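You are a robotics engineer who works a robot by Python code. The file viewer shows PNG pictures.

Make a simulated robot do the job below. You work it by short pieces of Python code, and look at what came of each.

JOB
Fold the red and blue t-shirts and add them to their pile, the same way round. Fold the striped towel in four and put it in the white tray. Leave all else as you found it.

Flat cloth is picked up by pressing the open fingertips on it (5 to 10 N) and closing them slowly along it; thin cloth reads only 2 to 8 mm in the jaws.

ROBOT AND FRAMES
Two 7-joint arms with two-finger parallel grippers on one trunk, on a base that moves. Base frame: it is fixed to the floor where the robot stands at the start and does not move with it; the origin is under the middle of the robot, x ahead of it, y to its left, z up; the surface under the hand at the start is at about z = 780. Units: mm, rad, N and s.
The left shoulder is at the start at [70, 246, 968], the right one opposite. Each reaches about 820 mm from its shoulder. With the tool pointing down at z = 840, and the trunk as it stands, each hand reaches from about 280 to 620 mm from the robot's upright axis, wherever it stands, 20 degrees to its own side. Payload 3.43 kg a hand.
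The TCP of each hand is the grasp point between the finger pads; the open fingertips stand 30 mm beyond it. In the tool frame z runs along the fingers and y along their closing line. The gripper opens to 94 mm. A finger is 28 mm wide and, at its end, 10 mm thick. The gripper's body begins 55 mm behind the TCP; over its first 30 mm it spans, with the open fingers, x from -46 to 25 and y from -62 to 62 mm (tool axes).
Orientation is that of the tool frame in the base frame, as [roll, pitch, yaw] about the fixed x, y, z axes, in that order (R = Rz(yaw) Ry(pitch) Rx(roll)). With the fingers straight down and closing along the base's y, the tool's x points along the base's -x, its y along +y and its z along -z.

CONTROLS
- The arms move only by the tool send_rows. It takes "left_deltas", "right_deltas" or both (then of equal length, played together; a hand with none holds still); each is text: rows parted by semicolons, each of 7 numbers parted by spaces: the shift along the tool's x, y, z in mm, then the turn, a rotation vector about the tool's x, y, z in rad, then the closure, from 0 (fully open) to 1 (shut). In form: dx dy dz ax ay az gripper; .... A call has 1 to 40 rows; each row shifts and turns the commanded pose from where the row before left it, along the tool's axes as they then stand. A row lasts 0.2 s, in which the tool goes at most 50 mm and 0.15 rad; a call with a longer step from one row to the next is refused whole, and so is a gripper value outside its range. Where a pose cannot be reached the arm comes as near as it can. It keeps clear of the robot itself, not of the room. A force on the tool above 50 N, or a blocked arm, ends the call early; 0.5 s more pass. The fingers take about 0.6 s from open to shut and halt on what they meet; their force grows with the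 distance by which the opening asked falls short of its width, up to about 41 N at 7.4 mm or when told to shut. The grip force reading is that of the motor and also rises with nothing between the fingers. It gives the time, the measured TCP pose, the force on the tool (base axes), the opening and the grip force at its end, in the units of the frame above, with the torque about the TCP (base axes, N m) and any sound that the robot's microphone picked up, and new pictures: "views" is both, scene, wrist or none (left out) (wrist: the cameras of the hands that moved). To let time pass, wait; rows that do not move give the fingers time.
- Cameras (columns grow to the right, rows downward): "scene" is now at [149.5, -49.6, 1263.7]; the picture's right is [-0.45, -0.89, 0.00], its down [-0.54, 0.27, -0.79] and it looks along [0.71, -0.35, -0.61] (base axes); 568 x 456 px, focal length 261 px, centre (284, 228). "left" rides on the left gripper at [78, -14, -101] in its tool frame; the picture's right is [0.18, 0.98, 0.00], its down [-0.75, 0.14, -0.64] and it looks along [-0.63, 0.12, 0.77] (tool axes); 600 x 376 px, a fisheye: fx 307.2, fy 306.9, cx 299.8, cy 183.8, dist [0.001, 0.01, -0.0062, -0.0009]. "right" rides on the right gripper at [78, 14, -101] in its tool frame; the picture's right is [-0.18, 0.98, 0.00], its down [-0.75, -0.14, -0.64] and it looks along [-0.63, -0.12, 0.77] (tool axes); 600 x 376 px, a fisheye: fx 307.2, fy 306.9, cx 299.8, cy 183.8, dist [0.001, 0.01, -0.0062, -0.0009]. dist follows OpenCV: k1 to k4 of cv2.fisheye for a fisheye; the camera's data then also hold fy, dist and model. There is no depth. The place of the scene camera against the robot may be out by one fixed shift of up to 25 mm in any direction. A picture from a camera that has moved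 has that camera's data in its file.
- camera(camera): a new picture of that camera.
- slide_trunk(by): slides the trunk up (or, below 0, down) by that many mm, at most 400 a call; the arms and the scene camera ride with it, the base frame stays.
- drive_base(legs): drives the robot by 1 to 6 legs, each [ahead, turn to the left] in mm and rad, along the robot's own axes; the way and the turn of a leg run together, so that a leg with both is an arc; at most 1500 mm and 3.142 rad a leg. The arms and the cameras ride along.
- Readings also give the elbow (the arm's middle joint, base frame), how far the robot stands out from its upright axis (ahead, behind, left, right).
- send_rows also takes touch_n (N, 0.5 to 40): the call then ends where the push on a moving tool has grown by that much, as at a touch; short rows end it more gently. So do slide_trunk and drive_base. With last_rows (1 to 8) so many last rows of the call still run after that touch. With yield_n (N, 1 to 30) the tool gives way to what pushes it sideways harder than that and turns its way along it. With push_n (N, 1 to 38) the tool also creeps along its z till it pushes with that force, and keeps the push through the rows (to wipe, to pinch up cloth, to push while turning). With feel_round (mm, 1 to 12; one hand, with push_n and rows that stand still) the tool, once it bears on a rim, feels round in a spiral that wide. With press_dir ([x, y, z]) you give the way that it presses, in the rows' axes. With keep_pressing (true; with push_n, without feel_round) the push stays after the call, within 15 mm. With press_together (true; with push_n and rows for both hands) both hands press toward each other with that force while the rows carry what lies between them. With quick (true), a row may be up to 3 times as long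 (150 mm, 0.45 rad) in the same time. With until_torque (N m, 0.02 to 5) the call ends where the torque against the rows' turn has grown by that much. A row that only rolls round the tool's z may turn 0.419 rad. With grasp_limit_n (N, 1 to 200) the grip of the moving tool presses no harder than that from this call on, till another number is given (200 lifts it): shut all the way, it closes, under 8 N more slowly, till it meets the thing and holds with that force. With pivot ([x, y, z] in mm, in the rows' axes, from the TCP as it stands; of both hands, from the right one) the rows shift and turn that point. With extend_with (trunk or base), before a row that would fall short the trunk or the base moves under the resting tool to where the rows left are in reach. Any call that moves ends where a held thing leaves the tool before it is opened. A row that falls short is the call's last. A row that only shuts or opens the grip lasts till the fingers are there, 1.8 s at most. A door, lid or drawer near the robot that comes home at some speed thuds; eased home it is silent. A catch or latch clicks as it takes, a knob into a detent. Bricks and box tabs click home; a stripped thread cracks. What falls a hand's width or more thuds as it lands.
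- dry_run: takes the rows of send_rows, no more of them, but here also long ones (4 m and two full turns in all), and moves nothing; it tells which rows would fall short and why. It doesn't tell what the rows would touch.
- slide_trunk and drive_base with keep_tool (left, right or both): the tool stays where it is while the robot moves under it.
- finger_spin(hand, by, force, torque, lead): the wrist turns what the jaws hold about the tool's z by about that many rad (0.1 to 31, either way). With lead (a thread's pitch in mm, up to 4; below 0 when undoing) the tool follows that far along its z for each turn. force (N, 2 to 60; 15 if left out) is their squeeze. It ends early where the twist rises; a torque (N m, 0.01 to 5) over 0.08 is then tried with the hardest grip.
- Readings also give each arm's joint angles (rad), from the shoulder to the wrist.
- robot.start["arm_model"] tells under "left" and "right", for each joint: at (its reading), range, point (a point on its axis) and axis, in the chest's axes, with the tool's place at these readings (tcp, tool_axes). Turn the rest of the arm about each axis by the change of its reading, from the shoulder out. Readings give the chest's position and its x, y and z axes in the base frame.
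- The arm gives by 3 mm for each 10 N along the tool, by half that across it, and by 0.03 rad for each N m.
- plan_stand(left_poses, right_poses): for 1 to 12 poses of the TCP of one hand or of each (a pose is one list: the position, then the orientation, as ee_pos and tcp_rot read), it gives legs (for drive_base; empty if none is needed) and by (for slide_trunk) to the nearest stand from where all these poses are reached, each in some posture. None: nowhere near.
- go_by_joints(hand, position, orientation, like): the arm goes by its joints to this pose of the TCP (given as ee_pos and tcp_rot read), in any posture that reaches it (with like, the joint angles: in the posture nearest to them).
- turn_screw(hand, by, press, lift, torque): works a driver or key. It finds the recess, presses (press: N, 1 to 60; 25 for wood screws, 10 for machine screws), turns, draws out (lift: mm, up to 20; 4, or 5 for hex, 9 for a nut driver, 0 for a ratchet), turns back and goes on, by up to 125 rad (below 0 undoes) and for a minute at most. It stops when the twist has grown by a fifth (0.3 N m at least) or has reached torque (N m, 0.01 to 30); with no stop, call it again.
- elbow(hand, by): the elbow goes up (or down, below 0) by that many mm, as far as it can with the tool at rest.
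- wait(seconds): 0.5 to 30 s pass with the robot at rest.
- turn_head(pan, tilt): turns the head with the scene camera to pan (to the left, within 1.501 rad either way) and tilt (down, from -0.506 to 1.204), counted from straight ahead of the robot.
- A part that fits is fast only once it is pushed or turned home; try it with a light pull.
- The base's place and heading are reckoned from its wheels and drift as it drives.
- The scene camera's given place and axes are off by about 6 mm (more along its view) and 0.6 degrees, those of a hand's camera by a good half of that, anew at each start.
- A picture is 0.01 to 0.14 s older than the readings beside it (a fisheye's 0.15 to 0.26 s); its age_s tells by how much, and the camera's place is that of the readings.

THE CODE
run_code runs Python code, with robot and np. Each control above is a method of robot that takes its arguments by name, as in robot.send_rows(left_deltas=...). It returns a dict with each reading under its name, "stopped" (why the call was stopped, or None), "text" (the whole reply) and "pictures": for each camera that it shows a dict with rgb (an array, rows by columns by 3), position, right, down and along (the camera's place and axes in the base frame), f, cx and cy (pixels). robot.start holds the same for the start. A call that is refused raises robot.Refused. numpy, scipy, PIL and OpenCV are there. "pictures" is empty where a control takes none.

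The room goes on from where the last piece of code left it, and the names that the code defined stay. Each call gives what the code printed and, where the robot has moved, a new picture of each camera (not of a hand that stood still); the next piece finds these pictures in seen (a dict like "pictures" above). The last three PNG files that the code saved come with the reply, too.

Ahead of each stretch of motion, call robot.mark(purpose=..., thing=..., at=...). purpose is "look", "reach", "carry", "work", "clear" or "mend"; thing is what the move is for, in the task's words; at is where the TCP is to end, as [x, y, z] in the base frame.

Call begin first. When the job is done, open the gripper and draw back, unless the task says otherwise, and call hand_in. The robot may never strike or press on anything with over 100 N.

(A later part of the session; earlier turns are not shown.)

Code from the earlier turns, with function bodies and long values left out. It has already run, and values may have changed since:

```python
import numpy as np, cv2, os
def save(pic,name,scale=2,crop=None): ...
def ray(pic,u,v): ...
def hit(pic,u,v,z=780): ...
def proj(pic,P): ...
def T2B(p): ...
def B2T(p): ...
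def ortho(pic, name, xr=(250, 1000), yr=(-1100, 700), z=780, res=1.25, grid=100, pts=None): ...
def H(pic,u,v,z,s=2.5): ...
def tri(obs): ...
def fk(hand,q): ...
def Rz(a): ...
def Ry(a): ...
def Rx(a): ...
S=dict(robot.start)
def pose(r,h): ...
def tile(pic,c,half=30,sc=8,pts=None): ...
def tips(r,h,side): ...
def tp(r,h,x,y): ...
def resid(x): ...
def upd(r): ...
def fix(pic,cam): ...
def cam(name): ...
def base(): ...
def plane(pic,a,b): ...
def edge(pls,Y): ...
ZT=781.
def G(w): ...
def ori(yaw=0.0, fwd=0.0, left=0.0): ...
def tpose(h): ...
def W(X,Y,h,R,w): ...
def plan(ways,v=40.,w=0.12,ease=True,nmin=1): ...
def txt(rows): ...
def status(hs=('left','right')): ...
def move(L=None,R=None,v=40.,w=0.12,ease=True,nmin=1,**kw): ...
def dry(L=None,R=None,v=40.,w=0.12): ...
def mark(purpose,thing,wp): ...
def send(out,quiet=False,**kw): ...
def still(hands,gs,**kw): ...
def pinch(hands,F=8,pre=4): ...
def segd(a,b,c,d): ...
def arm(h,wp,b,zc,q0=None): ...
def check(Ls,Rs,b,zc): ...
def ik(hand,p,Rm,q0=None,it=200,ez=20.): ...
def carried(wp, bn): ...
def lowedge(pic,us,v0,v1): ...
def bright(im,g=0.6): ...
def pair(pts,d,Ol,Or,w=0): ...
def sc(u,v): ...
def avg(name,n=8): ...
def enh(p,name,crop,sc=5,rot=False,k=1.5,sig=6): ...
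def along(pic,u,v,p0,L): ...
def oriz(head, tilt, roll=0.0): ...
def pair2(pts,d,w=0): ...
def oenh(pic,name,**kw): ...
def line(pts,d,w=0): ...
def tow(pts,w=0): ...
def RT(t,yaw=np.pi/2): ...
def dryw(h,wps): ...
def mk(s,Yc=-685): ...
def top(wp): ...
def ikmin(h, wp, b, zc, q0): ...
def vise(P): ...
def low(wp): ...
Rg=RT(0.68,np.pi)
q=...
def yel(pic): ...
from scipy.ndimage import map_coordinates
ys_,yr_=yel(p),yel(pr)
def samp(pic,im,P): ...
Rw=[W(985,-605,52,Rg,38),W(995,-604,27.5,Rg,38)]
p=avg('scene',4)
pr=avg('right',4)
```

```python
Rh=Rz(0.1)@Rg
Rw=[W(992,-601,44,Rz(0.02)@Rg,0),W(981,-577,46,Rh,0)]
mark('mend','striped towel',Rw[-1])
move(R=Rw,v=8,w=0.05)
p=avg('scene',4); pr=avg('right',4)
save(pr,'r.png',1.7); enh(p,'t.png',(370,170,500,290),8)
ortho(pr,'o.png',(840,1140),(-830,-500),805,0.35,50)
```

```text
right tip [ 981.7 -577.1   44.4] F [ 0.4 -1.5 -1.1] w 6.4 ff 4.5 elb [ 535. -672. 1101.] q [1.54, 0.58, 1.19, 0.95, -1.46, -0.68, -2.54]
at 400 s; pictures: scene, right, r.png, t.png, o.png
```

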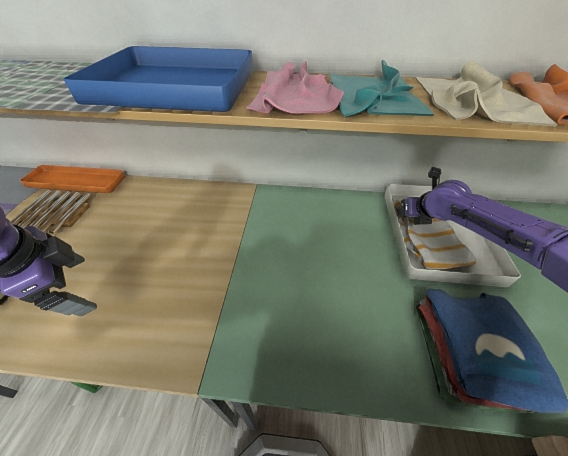

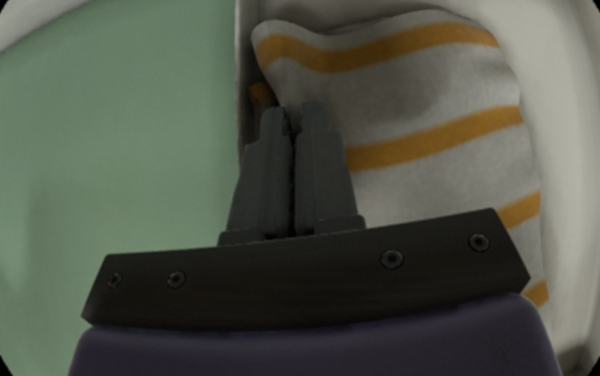

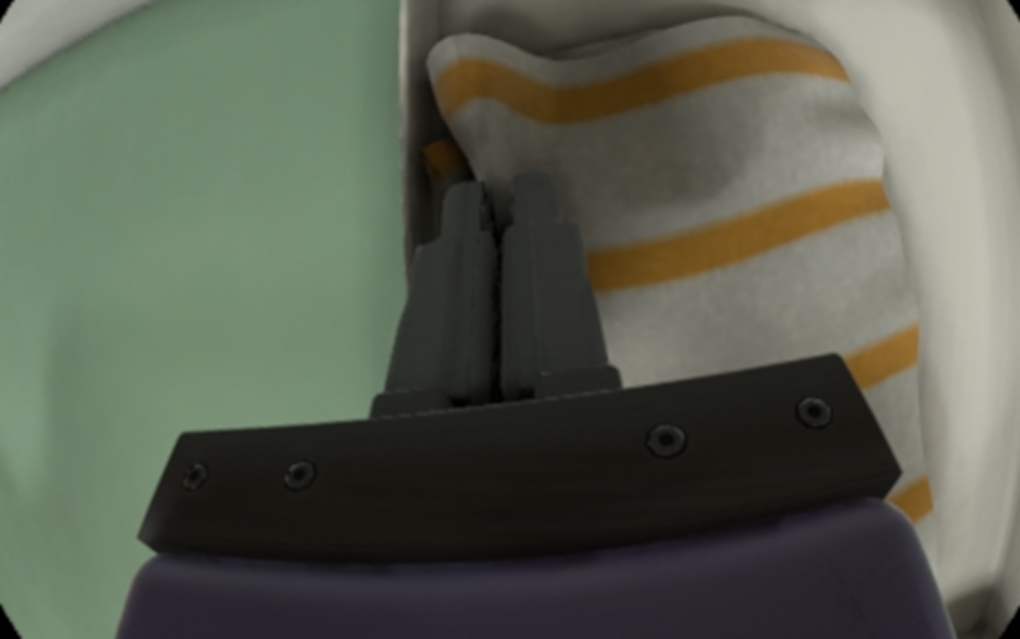

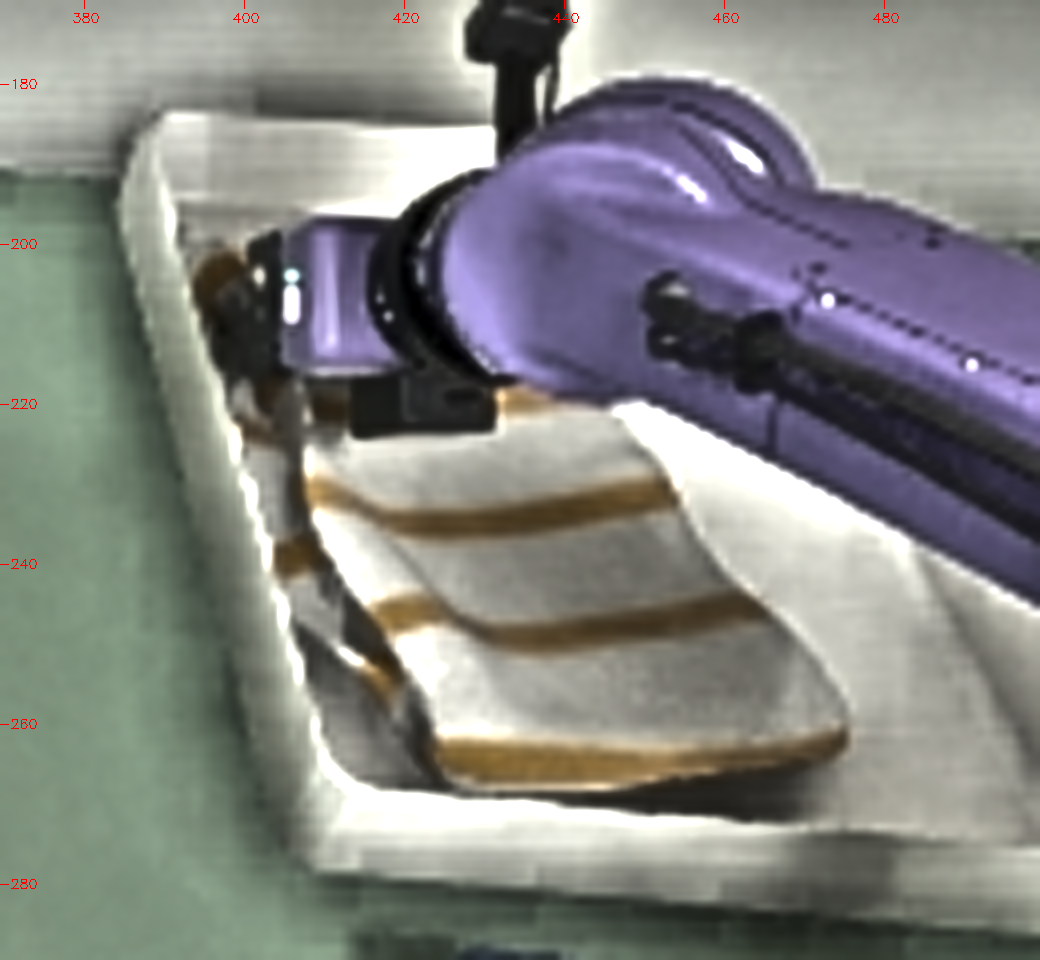

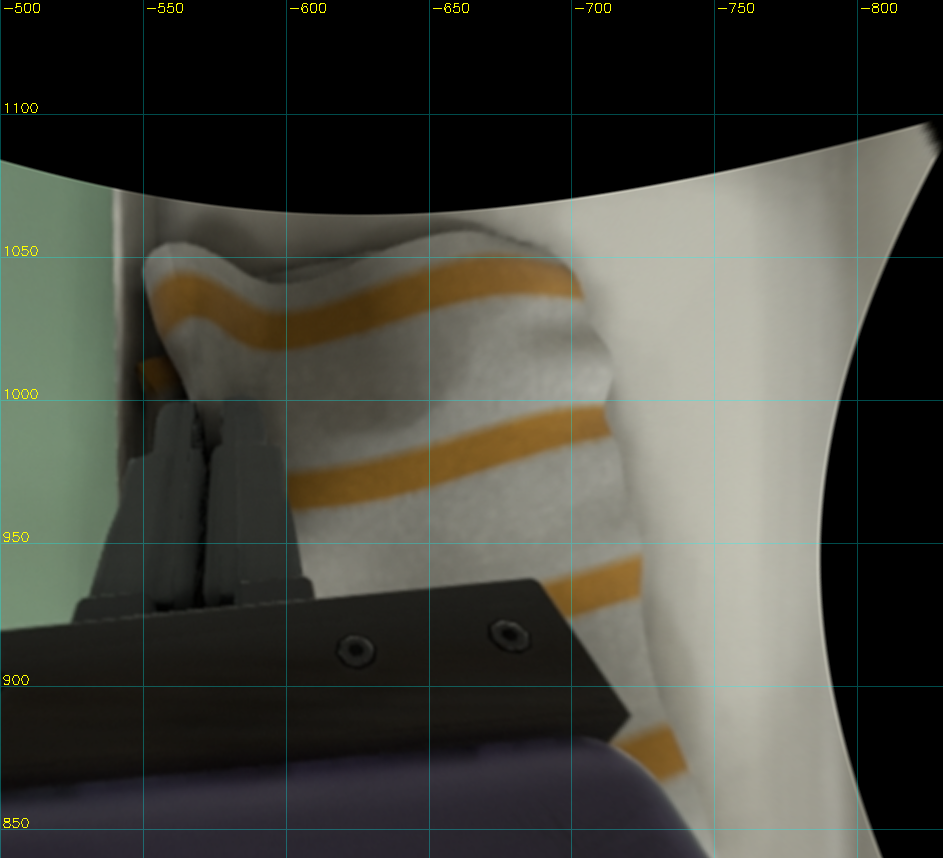

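```python
mark('clear','striped towel',W(935,-625,115,Rh,60))
move(R=[W(980,-577,38,Rh,0),W(980,-580,38,Rh,13),W(980,-585,40,Rh,25)],v=3,nmin=4,ease=False,quiet=True)
move(R=[W(972,-590,65,Rh,30),W(940,-630,110,Rh,70)],v=22)
p=avg('scene',4); pr=avg('right',4)
save(pr,'r.png',1.7); enh(p,'t.png',(370,160,540,300),7)
ortho(pr,'o.png',(820,1120),(-830,-500),805,0.35,50)
```

```text
right tip [ 939.9 -630.6  110.1] F [ 0.6 -0.5 -1.1] w 69.7 ff 0.0 elb [ 488. -737. 1137.] q [1.72, 0.86, 1.18, 1.27, -1.46, -0.79, -2.5]
at 404 s; pictures: scene, right, r.png, t.png, o.png
```

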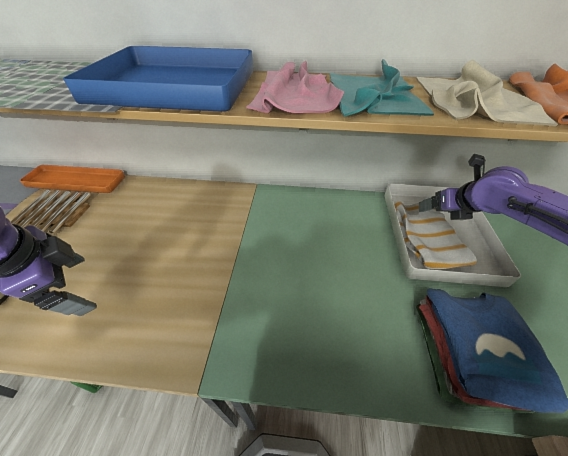

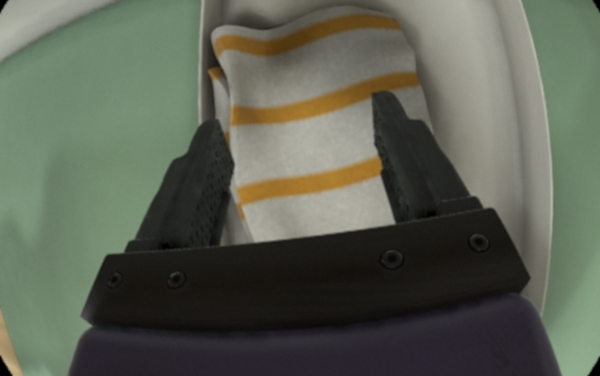

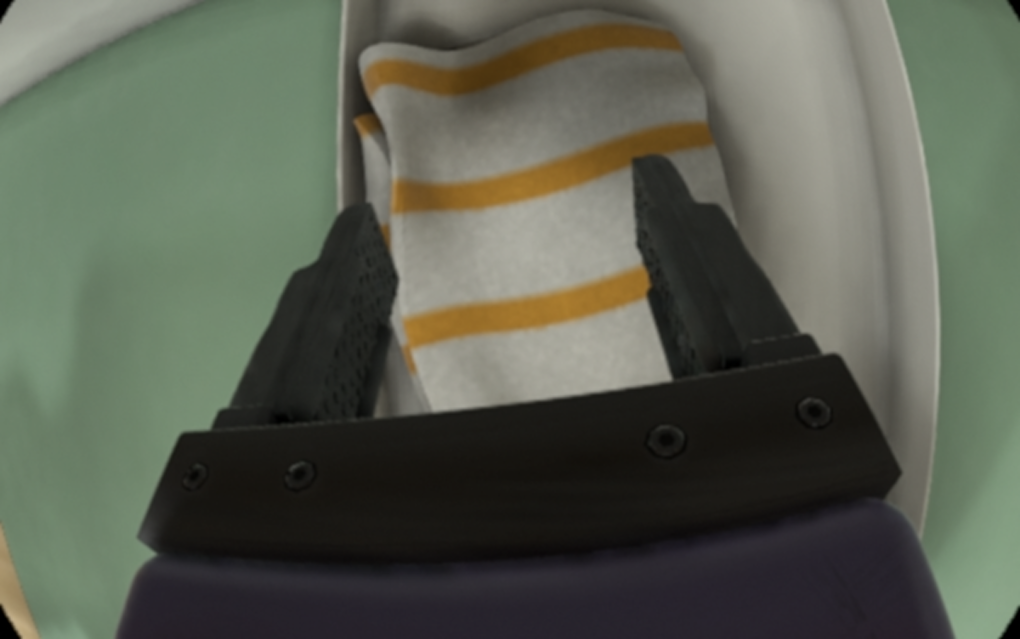

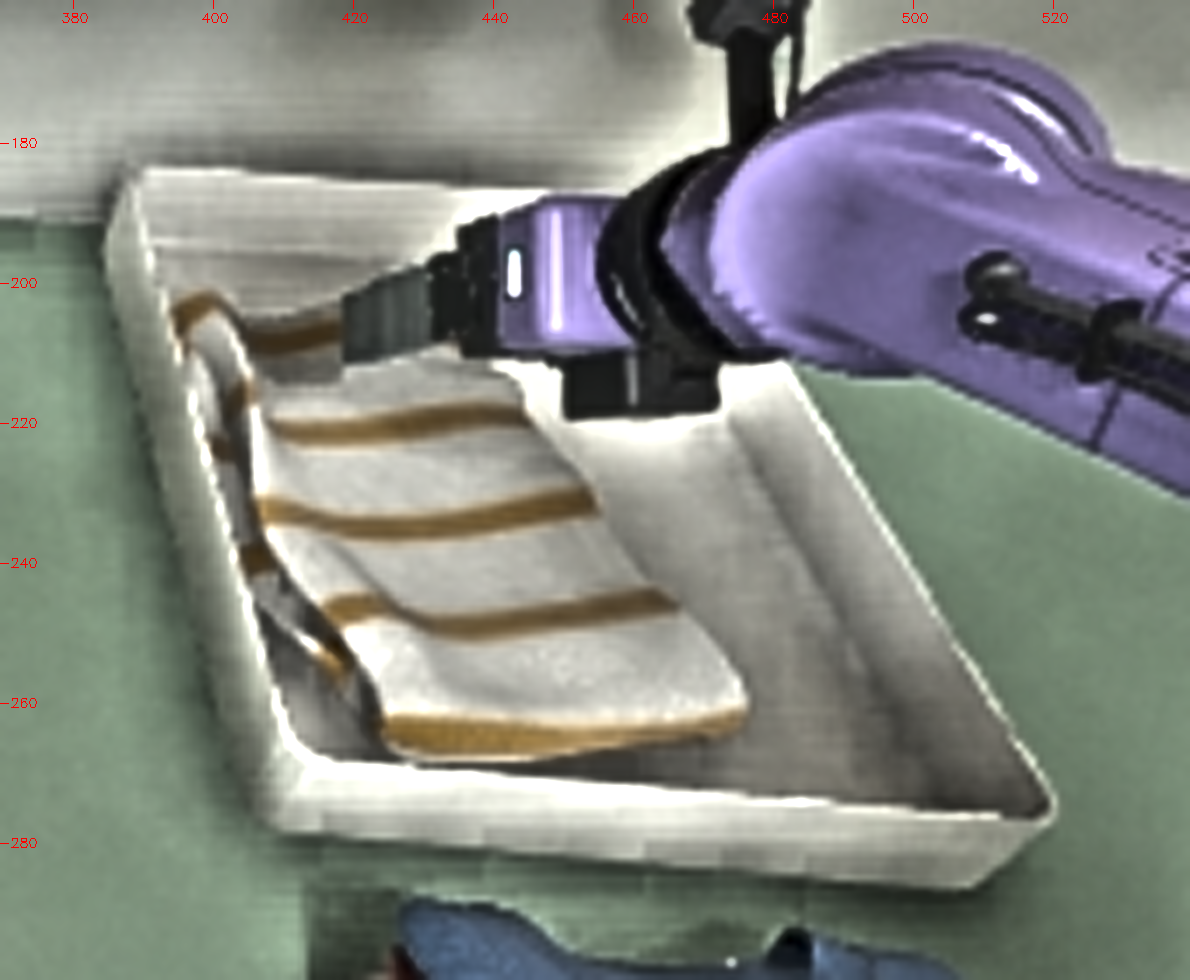

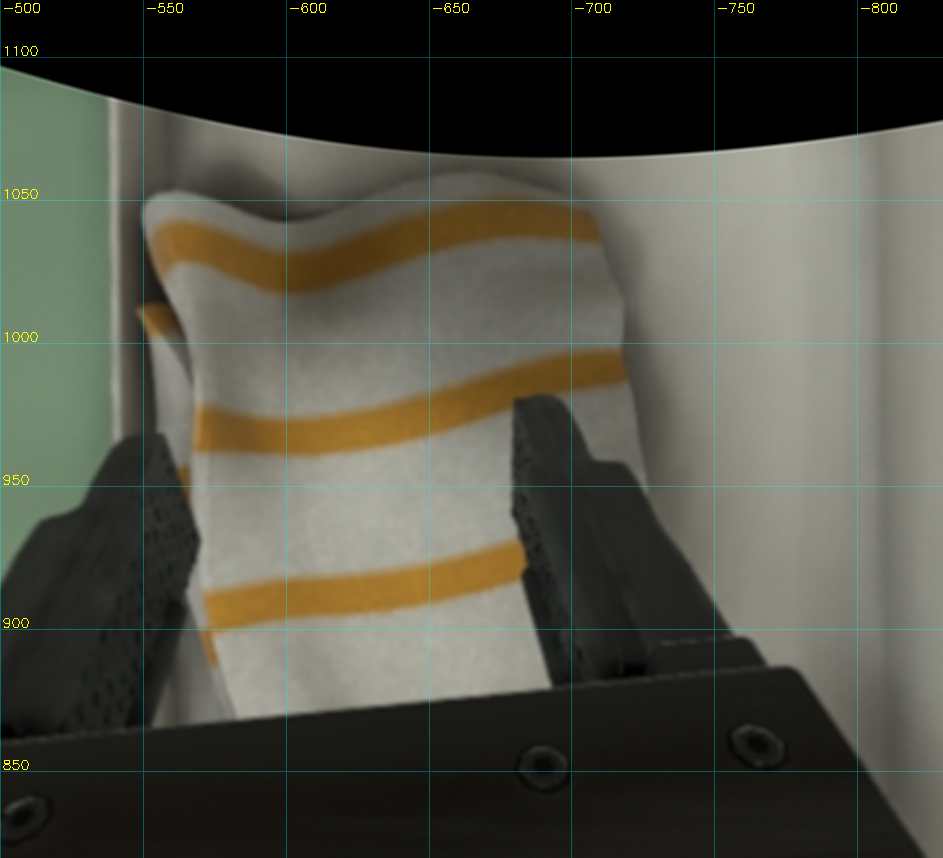

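```python
Rw=[W(810,-590,112,RT(0.62,2.9),94),W(720,-510,165,RT(0.45,2.2),94),W(620,-420,220,RT(0.3,1.6),94)]
q=np.array(S['right_joint angles'])
for wp in Rw:
    q,P=ikmin('right',wp,base(),1118,q); pt,R,_=wp
    print(q.round(2),P[3].round(0),P[5].round(0),'vise %.0f'%vise(P),'cam',(pt+R@[108,14,-150]).round(0))
mark('clear','striped towel',Rw[-1])
move(R=Rw,v=38,w=0.14)
p=avg('scene',5); pr=avg('right',3)
save(p,'s.png',2); enh(p,'t.png',(370,170,568,430),4.5)
ortho(p,'o.png',(420,1160),(-880,-480),810,0.7,50)
```

```text
[ 1.9  1.1  1.1  1.9 -1.7 -1.1 -1.6] [ 421. -787. 1150.] [ 682. -590. 1072.] vise 56 cam [ 805. -629. 1074.]
[ 2.1  1.1  1.1  2.1 -1.4 -1.4 -0.7] [ 425. -778. 1184.] [ 624. -510. 1144.] vise 63 cam [ 702. -606. 1104.]
[ 2.3  0.8  1.1  2.3 -0.9 -1.6  0.2] [ 441. -733. 1255.] [ 555. -420. 1211.] vise 70 cam [ 565. -528. 1141.]
right tip [ 619.1 -420.7  219.4] F [ 0.  -0.5 -0.8] w 93.6 ff 0.0 elb [ 442. -735. 1253.] q [2.32, 0.85, 1.16, 2.29, -0.92, -1.59, 0.24]
at 407 s; pictures: scene, right, s.png, t.png, o.png
```

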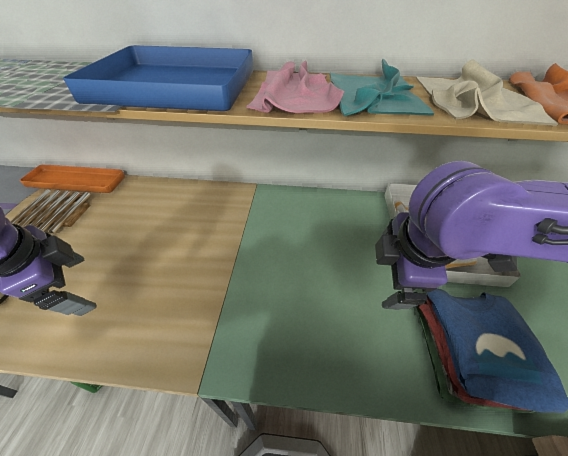

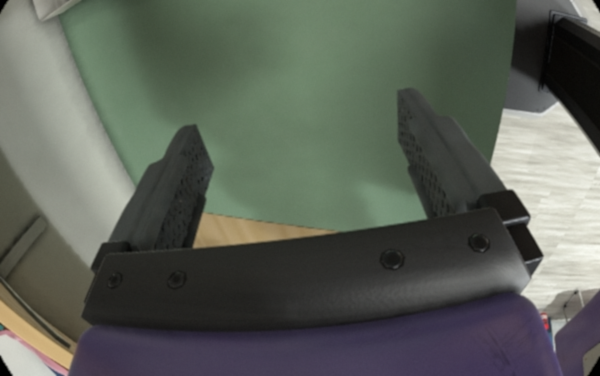

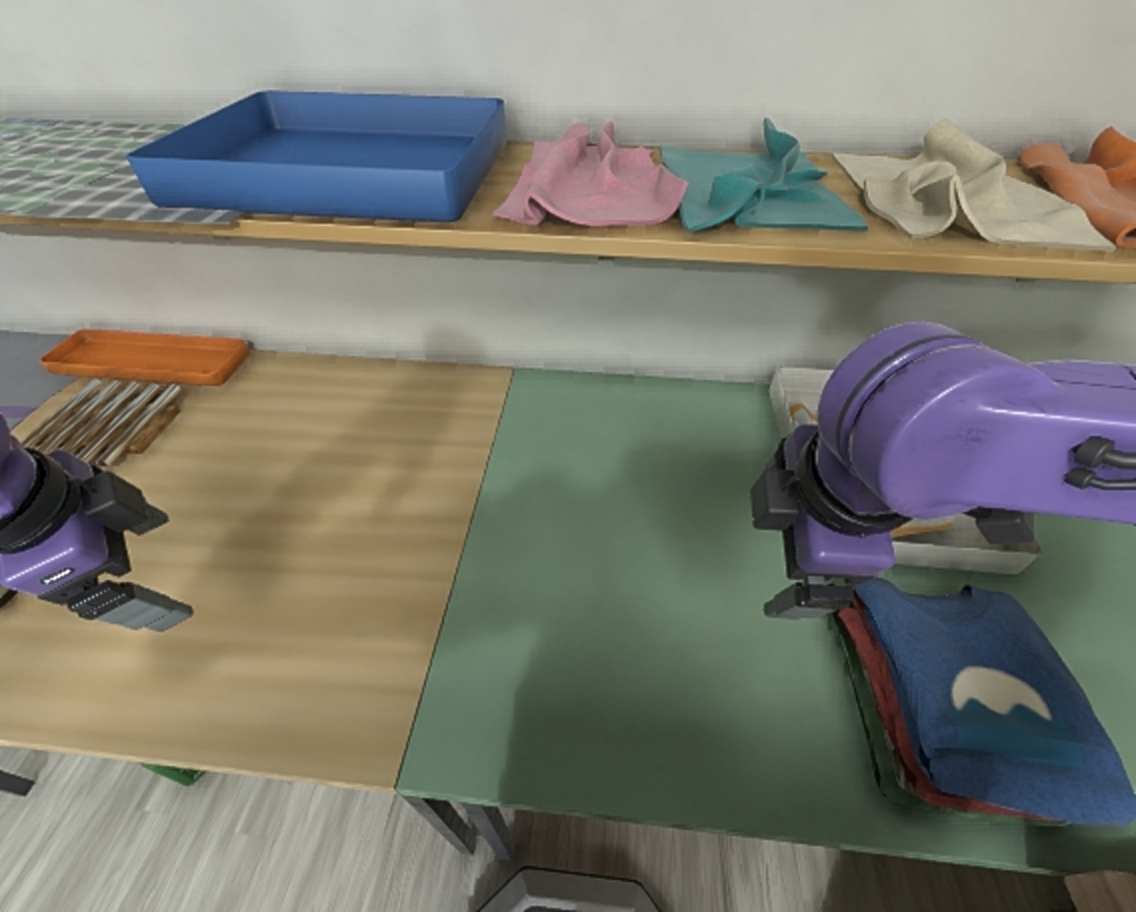

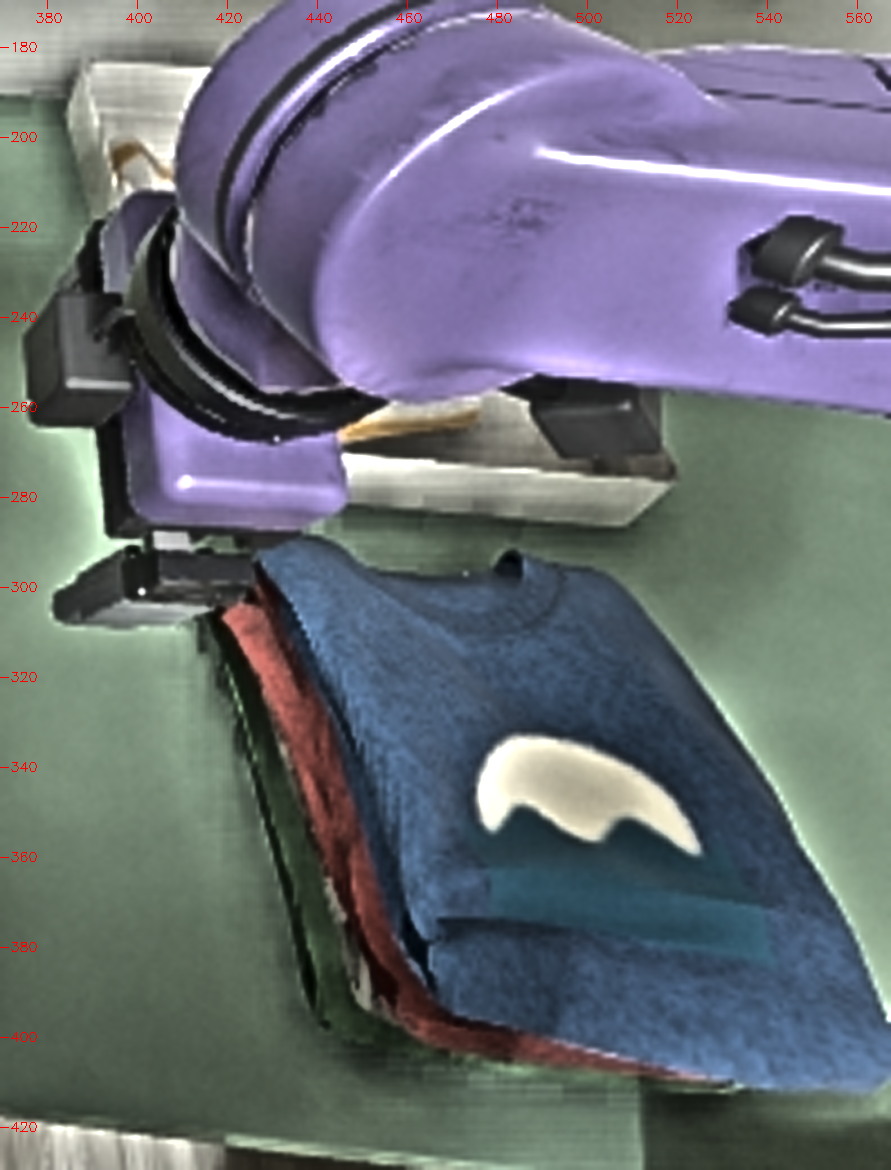

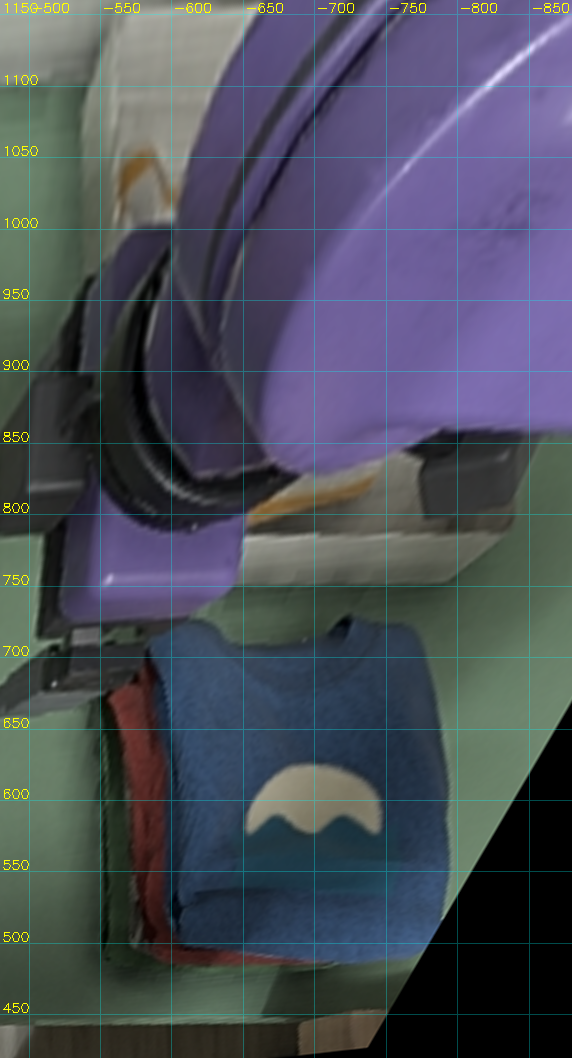

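Request:
hand_in()

```text
Handed in.
```

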